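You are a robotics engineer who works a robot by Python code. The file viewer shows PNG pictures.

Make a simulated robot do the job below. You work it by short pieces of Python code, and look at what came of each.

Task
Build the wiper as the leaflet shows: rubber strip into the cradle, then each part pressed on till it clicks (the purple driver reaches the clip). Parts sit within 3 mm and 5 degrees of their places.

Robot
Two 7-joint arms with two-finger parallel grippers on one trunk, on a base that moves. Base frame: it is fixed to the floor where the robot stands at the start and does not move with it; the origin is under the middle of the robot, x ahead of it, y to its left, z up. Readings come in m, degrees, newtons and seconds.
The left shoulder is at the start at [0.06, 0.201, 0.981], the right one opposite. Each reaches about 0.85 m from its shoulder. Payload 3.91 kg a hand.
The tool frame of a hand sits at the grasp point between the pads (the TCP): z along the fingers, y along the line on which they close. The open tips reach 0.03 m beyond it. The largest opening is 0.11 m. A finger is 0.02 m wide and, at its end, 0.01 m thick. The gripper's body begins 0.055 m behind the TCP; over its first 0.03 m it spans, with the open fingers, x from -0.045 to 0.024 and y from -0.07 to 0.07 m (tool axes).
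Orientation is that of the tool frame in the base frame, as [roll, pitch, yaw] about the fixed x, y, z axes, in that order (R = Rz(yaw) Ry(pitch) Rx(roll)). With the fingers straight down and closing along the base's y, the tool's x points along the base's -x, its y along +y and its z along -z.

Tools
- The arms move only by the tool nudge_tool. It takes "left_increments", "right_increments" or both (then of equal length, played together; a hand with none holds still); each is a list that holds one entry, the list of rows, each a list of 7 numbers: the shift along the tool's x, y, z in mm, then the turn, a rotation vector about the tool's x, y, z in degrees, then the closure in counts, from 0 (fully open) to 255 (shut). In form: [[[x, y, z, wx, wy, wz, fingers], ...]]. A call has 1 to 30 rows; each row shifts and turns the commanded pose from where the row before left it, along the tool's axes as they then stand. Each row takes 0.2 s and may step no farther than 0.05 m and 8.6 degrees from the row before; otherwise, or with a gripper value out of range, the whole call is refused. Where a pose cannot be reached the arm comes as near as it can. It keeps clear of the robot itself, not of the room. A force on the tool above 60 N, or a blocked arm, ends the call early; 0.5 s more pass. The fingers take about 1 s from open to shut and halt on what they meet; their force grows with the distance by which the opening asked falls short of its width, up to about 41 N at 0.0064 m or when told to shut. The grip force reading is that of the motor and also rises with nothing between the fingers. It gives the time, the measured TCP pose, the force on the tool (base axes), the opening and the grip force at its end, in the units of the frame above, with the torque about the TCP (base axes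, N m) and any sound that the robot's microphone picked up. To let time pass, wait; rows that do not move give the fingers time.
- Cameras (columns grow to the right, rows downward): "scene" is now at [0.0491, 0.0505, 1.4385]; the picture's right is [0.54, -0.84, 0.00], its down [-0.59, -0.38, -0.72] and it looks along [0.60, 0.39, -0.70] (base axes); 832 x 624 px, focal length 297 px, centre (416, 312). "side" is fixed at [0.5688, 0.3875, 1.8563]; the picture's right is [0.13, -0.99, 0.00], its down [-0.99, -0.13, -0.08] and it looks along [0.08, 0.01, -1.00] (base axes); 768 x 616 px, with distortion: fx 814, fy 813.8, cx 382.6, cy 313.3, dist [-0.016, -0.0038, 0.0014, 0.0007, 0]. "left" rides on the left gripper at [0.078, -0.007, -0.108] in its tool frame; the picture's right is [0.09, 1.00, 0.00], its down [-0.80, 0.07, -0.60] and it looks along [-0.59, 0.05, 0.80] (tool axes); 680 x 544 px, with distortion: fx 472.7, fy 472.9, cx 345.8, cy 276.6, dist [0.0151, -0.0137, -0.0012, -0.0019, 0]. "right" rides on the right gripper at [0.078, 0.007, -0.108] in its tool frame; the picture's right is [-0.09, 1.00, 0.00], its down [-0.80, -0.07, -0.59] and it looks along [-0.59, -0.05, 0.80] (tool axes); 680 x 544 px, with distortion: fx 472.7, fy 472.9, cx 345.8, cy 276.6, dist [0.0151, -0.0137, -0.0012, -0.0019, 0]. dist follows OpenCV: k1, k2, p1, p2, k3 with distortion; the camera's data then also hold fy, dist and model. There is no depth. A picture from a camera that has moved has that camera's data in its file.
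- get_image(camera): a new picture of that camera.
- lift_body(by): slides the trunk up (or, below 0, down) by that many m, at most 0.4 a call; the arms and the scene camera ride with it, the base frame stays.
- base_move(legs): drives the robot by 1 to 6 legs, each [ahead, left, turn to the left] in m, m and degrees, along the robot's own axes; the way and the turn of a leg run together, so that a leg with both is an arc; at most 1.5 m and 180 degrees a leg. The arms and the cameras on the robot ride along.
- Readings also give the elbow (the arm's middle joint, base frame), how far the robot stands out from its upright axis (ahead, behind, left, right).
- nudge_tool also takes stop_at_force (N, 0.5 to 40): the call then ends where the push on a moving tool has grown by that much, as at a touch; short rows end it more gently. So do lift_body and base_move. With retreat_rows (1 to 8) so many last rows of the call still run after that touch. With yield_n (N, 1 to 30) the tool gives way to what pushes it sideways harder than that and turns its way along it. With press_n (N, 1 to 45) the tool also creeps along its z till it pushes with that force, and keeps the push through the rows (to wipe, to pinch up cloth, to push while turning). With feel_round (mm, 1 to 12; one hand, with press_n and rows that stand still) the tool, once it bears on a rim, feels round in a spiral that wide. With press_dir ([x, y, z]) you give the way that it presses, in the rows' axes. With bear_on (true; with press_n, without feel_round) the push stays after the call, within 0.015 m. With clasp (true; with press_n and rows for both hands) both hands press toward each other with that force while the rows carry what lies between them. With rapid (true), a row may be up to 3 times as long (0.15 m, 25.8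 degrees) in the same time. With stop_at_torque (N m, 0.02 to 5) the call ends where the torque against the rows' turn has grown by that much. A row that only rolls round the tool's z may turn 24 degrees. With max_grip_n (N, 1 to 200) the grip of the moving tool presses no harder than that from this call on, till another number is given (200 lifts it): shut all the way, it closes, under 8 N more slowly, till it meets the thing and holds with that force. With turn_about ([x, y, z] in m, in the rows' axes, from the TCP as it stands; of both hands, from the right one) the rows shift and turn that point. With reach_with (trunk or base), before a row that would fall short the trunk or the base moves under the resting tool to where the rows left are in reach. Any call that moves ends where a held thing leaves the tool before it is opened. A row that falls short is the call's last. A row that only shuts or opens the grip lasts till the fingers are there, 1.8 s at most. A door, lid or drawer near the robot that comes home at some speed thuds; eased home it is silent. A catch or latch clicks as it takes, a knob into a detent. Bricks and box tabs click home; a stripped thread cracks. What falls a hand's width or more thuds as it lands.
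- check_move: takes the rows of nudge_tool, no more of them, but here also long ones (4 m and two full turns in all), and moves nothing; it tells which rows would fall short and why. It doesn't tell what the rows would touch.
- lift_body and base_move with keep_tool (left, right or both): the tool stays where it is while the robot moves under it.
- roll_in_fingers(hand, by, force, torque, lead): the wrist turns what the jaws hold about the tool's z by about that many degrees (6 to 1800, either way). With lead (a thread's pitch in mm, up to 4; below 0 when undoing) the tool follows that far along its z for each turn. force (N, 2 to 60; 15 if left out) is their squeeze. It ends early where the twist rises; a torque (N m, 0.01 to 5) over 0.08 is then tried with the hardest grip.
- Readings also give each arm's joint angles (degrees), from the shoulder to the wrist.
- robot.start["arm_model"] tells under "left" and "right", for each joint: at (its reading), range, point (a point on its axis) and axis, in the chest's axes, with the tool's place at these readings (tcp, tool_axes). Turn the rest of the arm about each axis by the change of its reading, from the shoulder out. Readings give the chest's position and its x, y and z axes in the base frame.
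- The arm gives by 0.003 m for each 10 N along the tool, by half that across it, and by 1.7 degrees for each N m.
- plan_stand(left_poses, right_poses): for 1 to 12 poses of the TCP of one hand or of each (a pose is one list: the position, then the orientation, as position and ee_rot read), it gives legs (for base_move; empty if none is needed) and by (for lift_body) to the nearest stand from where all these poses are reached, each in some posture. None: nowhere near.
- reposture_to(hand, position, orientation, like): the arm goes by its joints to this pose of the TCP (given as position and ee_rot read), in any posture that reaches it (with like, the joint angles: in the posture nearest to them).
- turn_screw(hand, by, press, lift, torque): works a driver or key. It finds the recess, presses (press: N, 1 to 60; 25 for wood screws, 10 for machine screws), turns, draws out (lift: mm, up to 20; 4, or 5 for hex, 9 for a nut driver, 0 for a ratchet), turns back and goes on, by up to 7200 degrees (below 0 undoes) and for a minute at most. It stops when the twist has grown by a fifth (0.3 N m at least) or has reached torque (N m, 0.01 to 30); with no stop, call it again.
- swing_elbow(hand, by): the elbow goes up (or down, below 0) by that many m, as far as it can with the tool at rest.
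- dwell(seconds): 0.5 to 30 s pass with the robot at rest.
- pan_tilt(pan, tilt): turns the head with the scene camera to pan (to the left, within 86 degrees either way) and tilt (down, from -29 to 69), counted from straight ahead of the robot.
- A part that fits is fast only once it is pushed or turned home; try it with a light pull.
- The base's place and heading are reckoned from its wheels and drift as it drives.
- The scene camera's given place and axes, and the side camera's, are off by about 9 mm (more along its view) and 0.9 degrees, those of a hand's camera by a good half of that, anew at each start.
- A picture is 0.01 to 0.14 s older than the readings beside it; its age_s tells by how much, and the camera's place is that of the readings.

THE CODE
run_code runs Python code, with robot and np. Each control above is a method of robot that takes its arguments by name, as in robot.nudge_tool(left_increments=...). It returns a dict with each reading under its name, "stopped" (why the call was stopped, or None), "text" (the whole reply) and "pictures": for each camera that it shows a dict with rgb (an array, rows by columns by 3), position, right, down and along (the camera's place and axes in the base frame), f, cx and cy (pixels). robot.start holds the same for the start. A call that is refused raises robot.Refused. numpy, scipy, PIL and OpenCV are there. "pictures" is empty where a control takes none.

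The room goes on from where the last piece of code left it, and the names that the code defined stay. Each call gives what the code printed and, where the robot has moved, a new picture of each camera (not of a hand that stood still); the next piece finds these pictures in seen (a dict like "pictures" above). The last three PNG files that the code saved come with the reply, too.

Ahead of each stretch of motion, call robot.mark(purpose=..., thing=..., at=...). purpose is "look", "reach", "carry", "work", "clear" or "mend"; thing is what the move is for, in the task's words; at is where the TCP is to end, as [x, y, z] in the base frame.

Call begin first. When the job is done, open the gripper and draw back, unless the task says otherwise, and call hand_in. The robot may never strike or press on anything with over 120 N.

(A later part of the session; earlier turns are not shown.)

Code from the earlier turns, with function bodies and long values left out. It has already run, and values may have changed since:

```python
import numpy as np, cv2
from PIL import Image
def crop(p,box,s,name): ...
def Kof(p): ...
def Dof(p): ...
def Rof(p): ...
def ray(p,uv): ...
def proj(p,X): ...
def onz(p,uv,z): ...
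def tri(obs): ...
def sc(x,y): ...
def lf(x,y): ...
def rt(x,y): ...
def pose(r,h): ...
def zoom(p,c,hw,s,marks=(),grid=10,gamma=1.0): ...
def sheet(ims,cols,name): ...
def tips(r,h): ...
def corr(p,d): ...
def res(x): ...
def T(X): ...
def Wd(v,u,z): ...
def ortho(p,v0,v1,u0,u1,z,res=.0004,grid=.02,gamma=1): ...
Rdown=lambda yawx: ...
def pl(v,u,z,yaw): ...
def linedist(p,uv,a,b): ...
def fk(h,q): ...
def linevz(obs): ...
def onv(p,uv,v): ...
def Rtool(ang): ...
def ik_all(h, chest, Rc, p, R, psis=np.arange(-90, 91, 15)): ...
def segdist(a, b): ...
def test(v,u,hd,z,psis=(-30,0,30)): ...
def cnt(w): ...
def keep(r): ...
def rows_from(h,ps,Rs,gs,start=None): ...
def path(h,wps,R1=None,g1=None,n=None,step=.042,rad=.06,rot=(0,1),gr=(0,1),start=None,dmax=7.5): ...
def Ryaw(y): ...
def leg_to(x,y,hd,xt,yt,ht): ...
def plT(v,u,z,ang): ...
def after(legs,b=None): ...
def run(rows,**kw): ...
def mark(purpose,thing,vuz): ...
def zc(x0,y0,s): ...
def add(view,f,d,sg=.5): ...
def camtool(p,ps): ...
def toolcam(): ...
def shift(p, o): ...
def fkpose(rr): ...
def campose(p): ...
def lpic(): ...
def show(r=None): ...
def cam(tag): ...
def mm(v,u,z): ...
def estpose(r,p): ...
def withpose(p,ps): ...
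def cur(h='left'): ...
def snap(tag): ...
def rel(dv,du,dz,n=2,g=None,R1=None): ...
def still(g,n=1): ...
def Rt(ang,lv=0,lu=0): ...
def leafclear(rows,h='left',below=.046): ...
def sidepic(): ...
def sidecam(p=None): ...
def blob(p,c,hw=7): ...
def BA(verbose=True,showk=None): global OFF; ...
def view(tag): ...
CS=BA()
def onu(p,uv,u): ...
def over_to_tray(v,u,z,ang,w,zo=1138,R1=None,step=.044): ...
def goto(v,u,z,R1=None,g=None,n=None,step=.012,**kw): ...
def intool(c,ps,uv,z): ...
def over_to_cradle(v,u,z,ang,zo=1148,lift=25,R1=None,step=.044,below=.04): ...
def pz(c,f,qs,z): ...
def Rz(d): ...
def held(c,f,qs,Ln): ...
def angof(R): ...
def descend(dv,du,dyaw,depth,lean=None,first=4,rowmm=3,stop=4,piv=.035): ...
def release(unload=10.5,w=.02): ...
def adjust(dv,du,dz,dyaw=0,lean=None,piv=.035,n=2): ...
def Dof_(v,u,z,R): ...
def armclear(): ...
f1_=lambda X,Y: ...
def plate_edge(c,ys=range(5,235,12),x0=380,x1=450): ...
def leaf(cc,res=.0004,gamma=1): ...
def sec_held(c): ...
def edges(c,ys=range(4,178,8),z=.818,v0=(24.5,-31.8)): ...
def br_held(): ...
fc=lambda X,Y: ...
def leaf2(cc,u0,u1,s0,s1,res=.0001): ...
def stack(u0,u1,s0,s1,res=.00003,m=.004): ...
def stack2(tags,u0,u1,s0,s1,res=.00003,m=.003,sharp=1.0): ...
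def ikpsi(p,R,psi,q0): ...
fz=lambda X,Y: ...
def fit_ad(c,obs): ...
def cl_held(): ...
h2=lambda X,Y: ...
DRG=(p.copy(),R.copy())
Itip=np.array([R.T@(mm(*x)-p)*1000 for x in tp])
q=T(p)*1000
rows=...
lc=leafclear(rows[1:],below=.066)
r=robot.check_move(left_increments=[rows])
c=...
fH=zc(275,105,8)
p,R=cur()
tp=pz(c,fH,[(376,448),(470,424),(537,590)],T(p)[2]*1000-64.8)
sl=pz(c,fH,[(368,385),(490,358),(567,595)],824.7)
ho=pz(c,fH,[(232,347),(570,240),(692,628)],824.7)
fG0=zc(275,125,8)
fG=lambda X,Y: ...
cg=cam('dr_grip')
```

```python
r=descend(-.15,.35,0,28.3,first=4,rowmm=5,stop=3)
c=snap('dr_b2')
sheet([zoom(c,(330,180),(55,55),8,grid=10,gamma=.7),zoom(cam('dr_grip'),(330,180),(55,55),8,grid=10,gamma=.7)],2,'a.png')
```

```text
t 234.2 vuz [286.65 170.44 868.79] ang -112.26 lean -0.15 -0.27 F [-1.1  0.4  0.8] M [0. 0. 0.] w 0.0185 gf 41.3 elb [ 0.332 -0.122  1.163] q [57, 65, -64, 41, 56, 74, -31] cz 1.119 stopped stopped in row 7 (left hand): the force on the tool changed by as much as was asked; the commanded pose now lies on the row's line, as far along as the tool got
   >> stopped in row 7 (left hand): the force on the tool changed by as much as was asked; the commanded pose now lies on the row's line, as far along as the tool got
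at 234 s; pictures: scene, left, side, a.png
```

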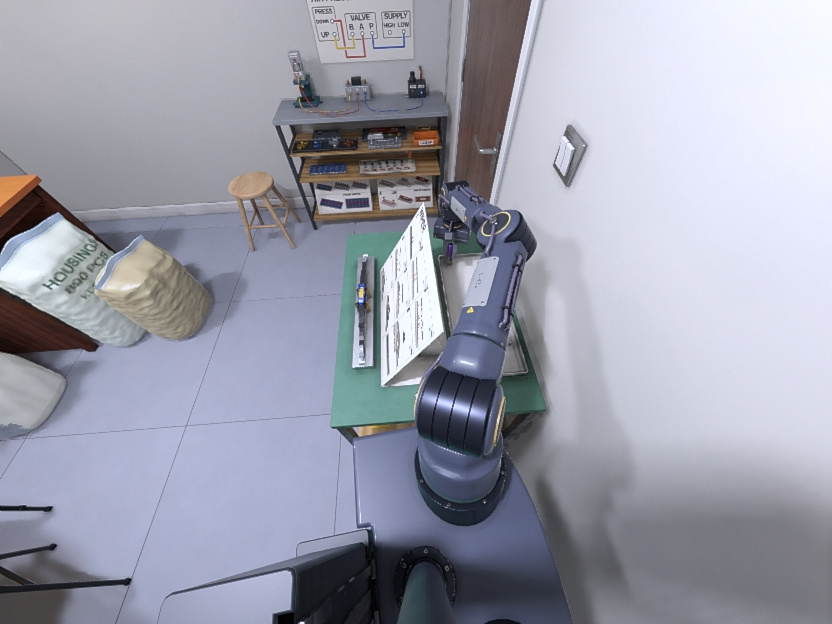

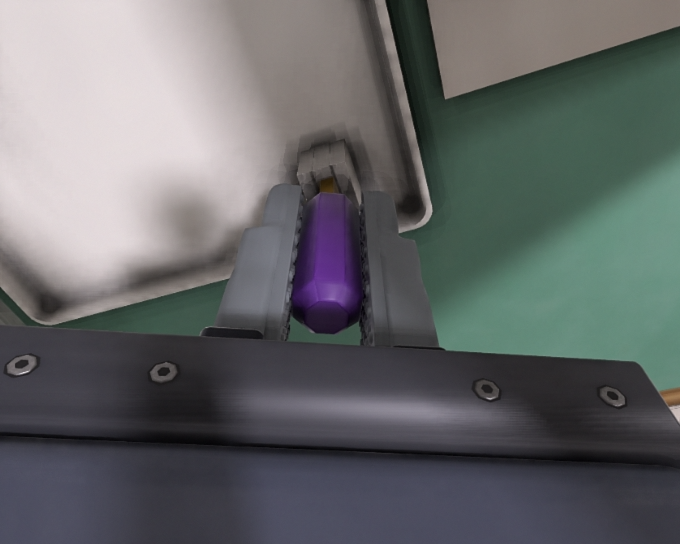

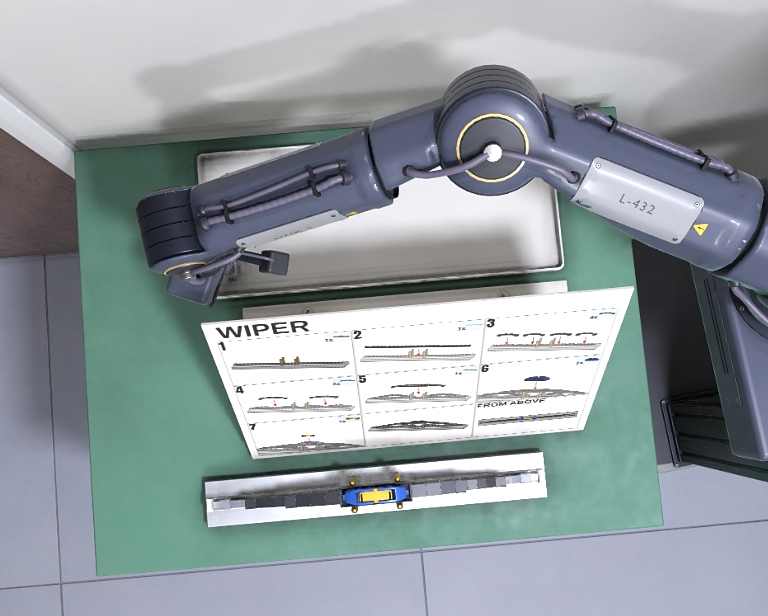

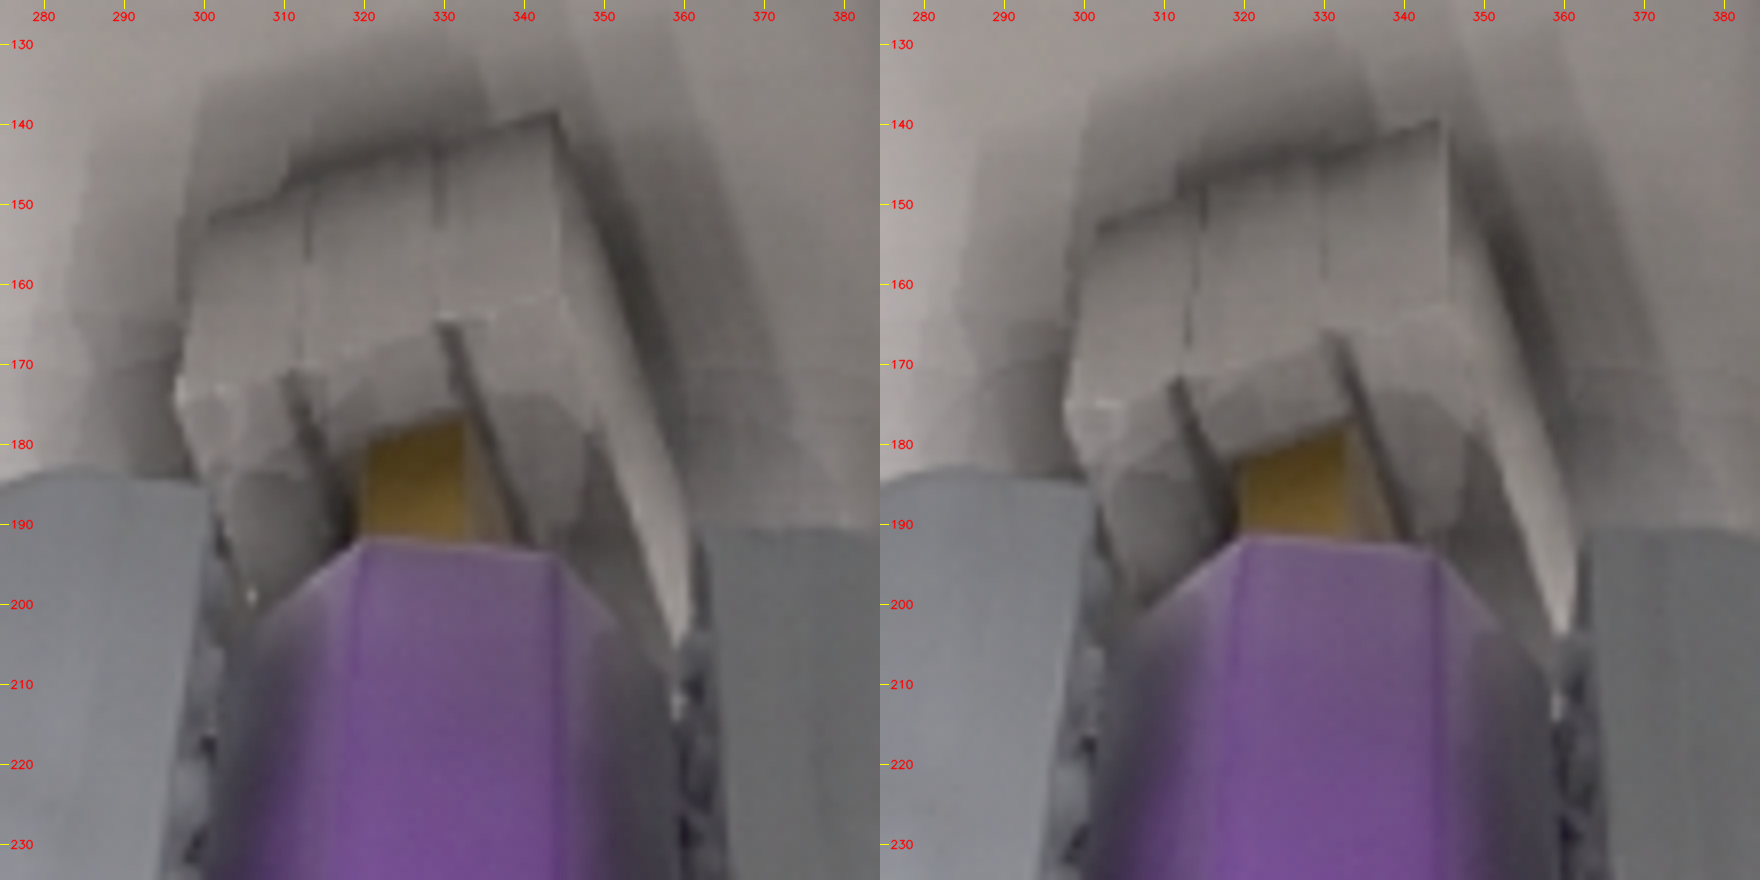

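```python
mark('clear','purple driver',(.325,.10,1.10))
run(still(cnt(.036),2))
p,R=cur();q=T(p)*1000
rows=path('left',[mm(q[0],q[1],q[2]+80),mm(325,100,1100)],R,cnt(.07),rad=[.02],step=.04,gr=(.35,1))
lc=leafclear(rows,below=.031);print(len(rows),lc);r=robot.check_move(left_increments=[rows]);print(r['text'])
if r['text'].startswith('every') and lc>.025:
    run(rows);armclear()
    c=snap('end');sc_=sidecam()
    sheet([ortho(sc_,-.045,.04,-.215,.22,.845,res=.00025,grid=.01,gamma=.8),ortho(CS['S'],-.045,.04,-.215,.22,.845,res=.00025,grid=.01,gamma=.8)],1,'a.png')
    sheet([ortho(sc_,.26,.315,.145,.2,.8913,res=.0001,grid=.005,gamma=.7),ortho(sc_,-.03,.025,-.05,.06,.877,res=.0001,grid=.01,gamma=.8)],2,'b.png')
```

```text
t 235.2 vuz [286.63 170.78 866.26] ang -112.24 lean -0.22 -0.27 F [-0.2  0.   0.6] M [ 0.    0.   -0.01] w 0.0357 gf 0.1 elb [ 0.332 -0.126  1.162] q [57, 65, -64, 41, 56, 73, -31] cz 1.119 stopped None
9 0.049
every row is in reach
t 238.6 vuz [ 325.57   97.79 1103.06] ang -112.26 lean -0.26 0.05 F [ 0.7  0.2 -0.7] M [-0.01 -0.01  0.01] w 0.0697 gf 0.1 elb [ 0.361 -0.213  1.321] q [33, 40, -77, 56, 42, 88, -29] cz 1.119 stopped None
upper 0.155 fore 0.274 psi -45 D 0.576
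at 239 s; pictures: scene, left, side, a.png
```

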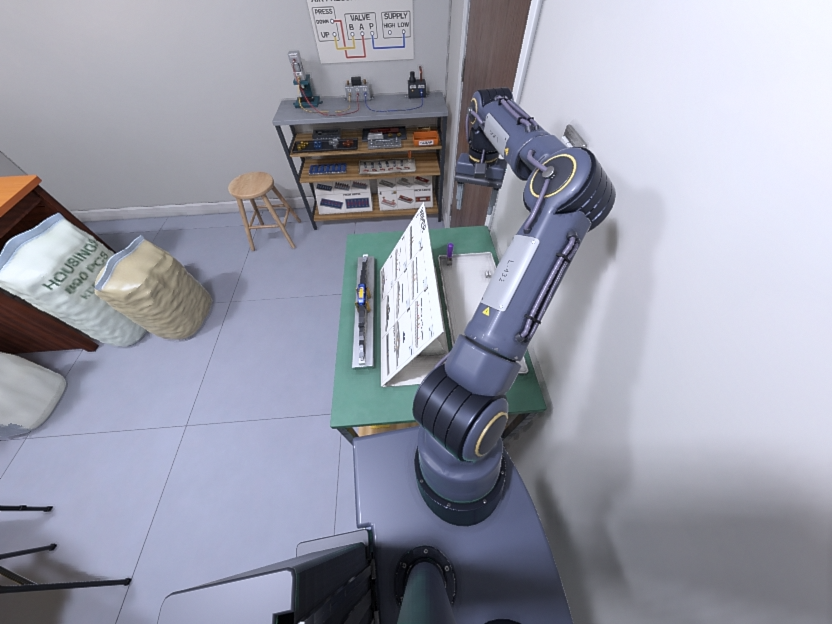

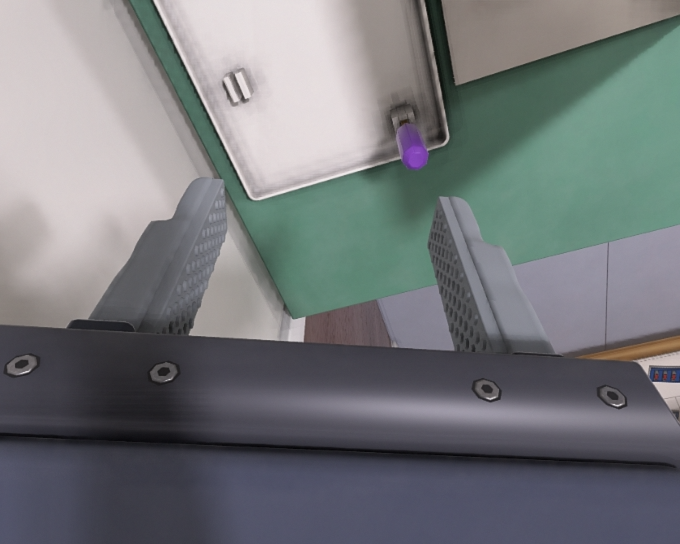

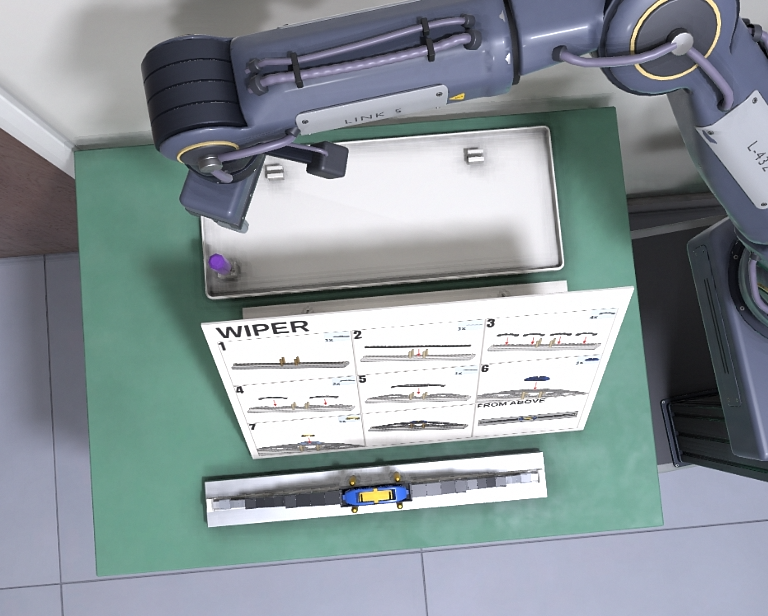

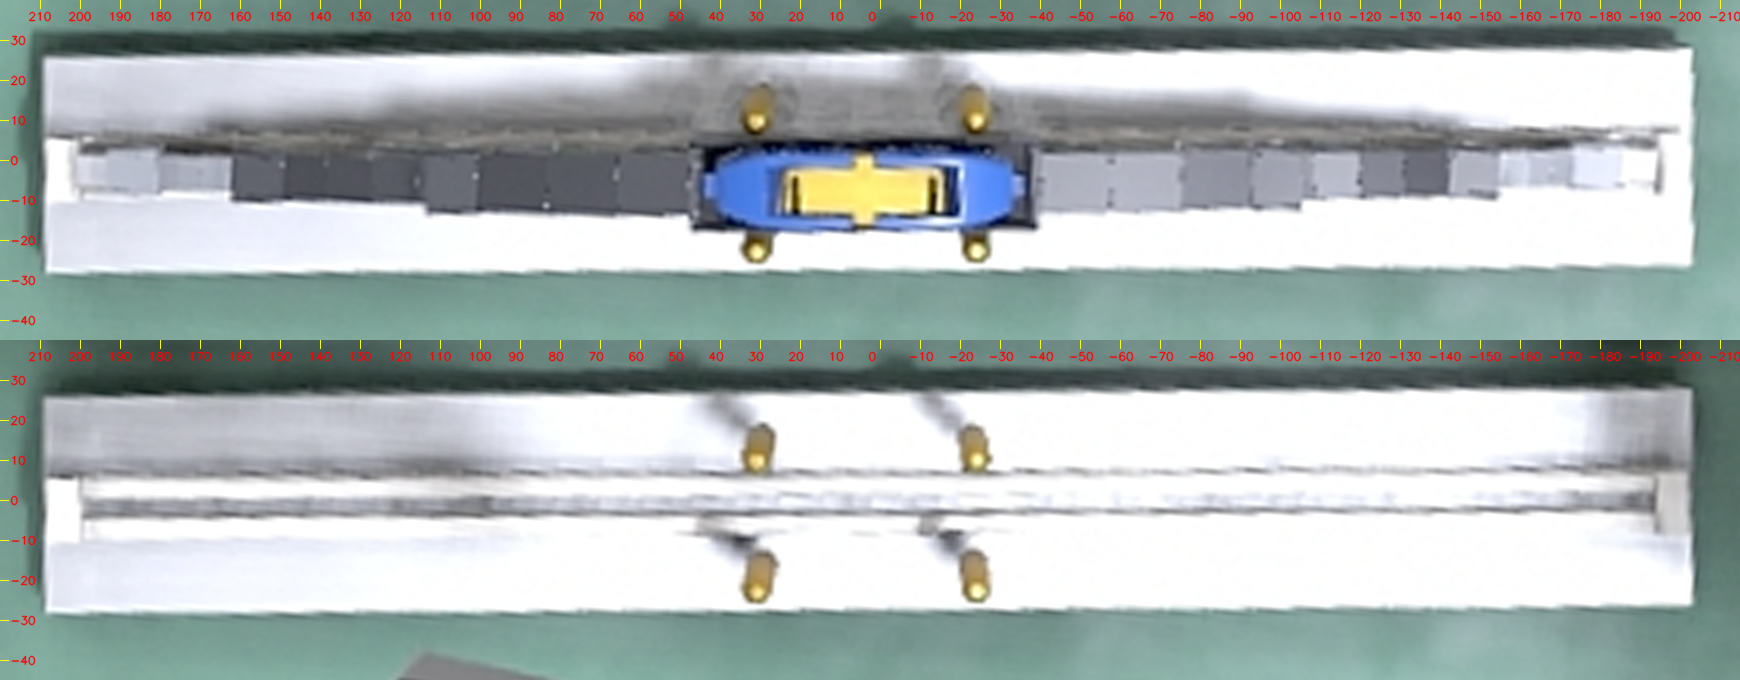

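```python
a=cv2.cvtColor(CS['S']['rgb'],cv2.COLOR_RGB2GRAY).astype(np.float32);b=cv2.cvtColor(sc_['rgb'],cv2.COLOR_RGB2GRAY).astype(np.float32)
for nm,(x,y) in {'leaflet title':(260,332),'leaflet right':(560,370),'tray corner':(552,265),'cradle left':(212,505),'cradle right':(542,472),'driver':(220,265)}.items():
    h=14;t=a[y-h:y+h,x-h:x+h];rs=cv2.matchTemplate(b[y-h-6:y+h+6,x-h-6:x+h+6],t,cv2.TM_CCOEFF_NORMED);_,m,_,l=cv2.minMaxLoc(rs);print(nm,'shift px',(l[0]-6,l[1]-6),round(m,2))
sheet([CS['S']['rgb'],sc_['rgb']],2,'a.png')
```

```text
leaflet title shift px (0, 0) 0.99
leaflet right shift px (0, 0) 0.98
tray corner shift px (0, 0) 0.99
cradle left shift px (0, 3) 0.85
cradle right shift px (1, 4) 0.83
driver shift px (0, 0) 0.95
at 239 s; pictures: a.png
```

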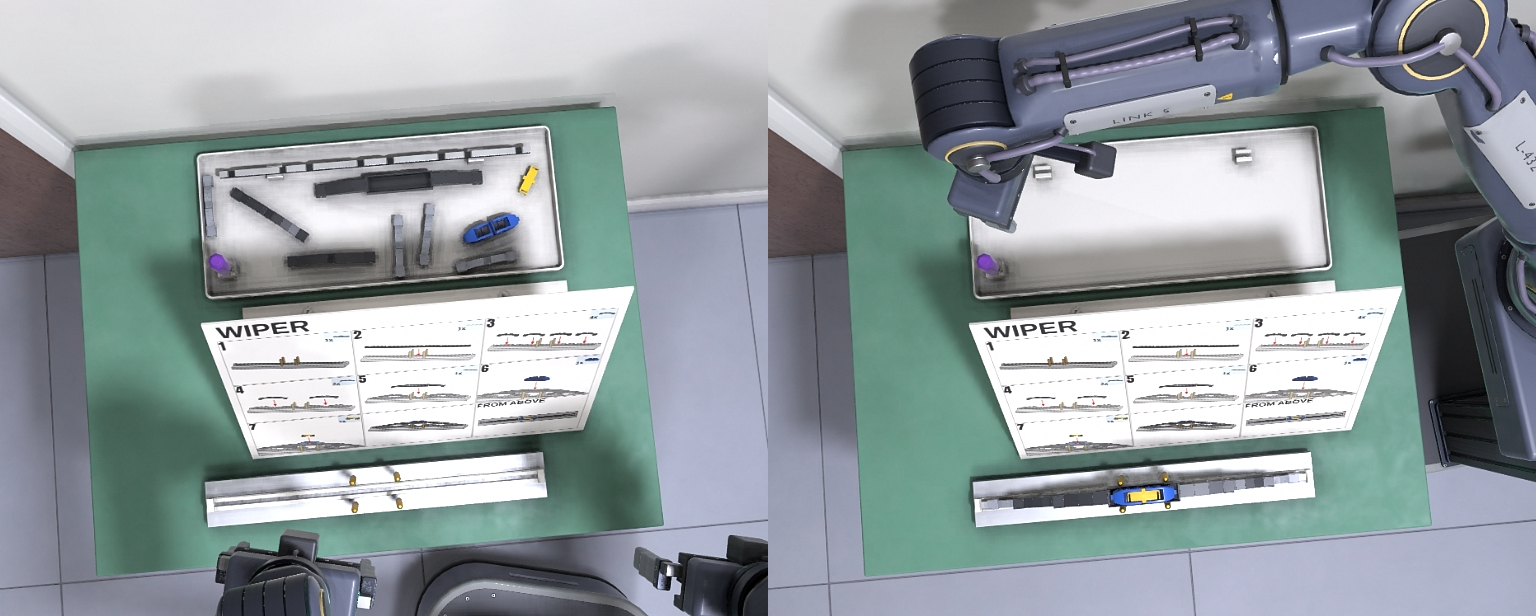

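Request:
hand_in()

```text
Handed in.
```

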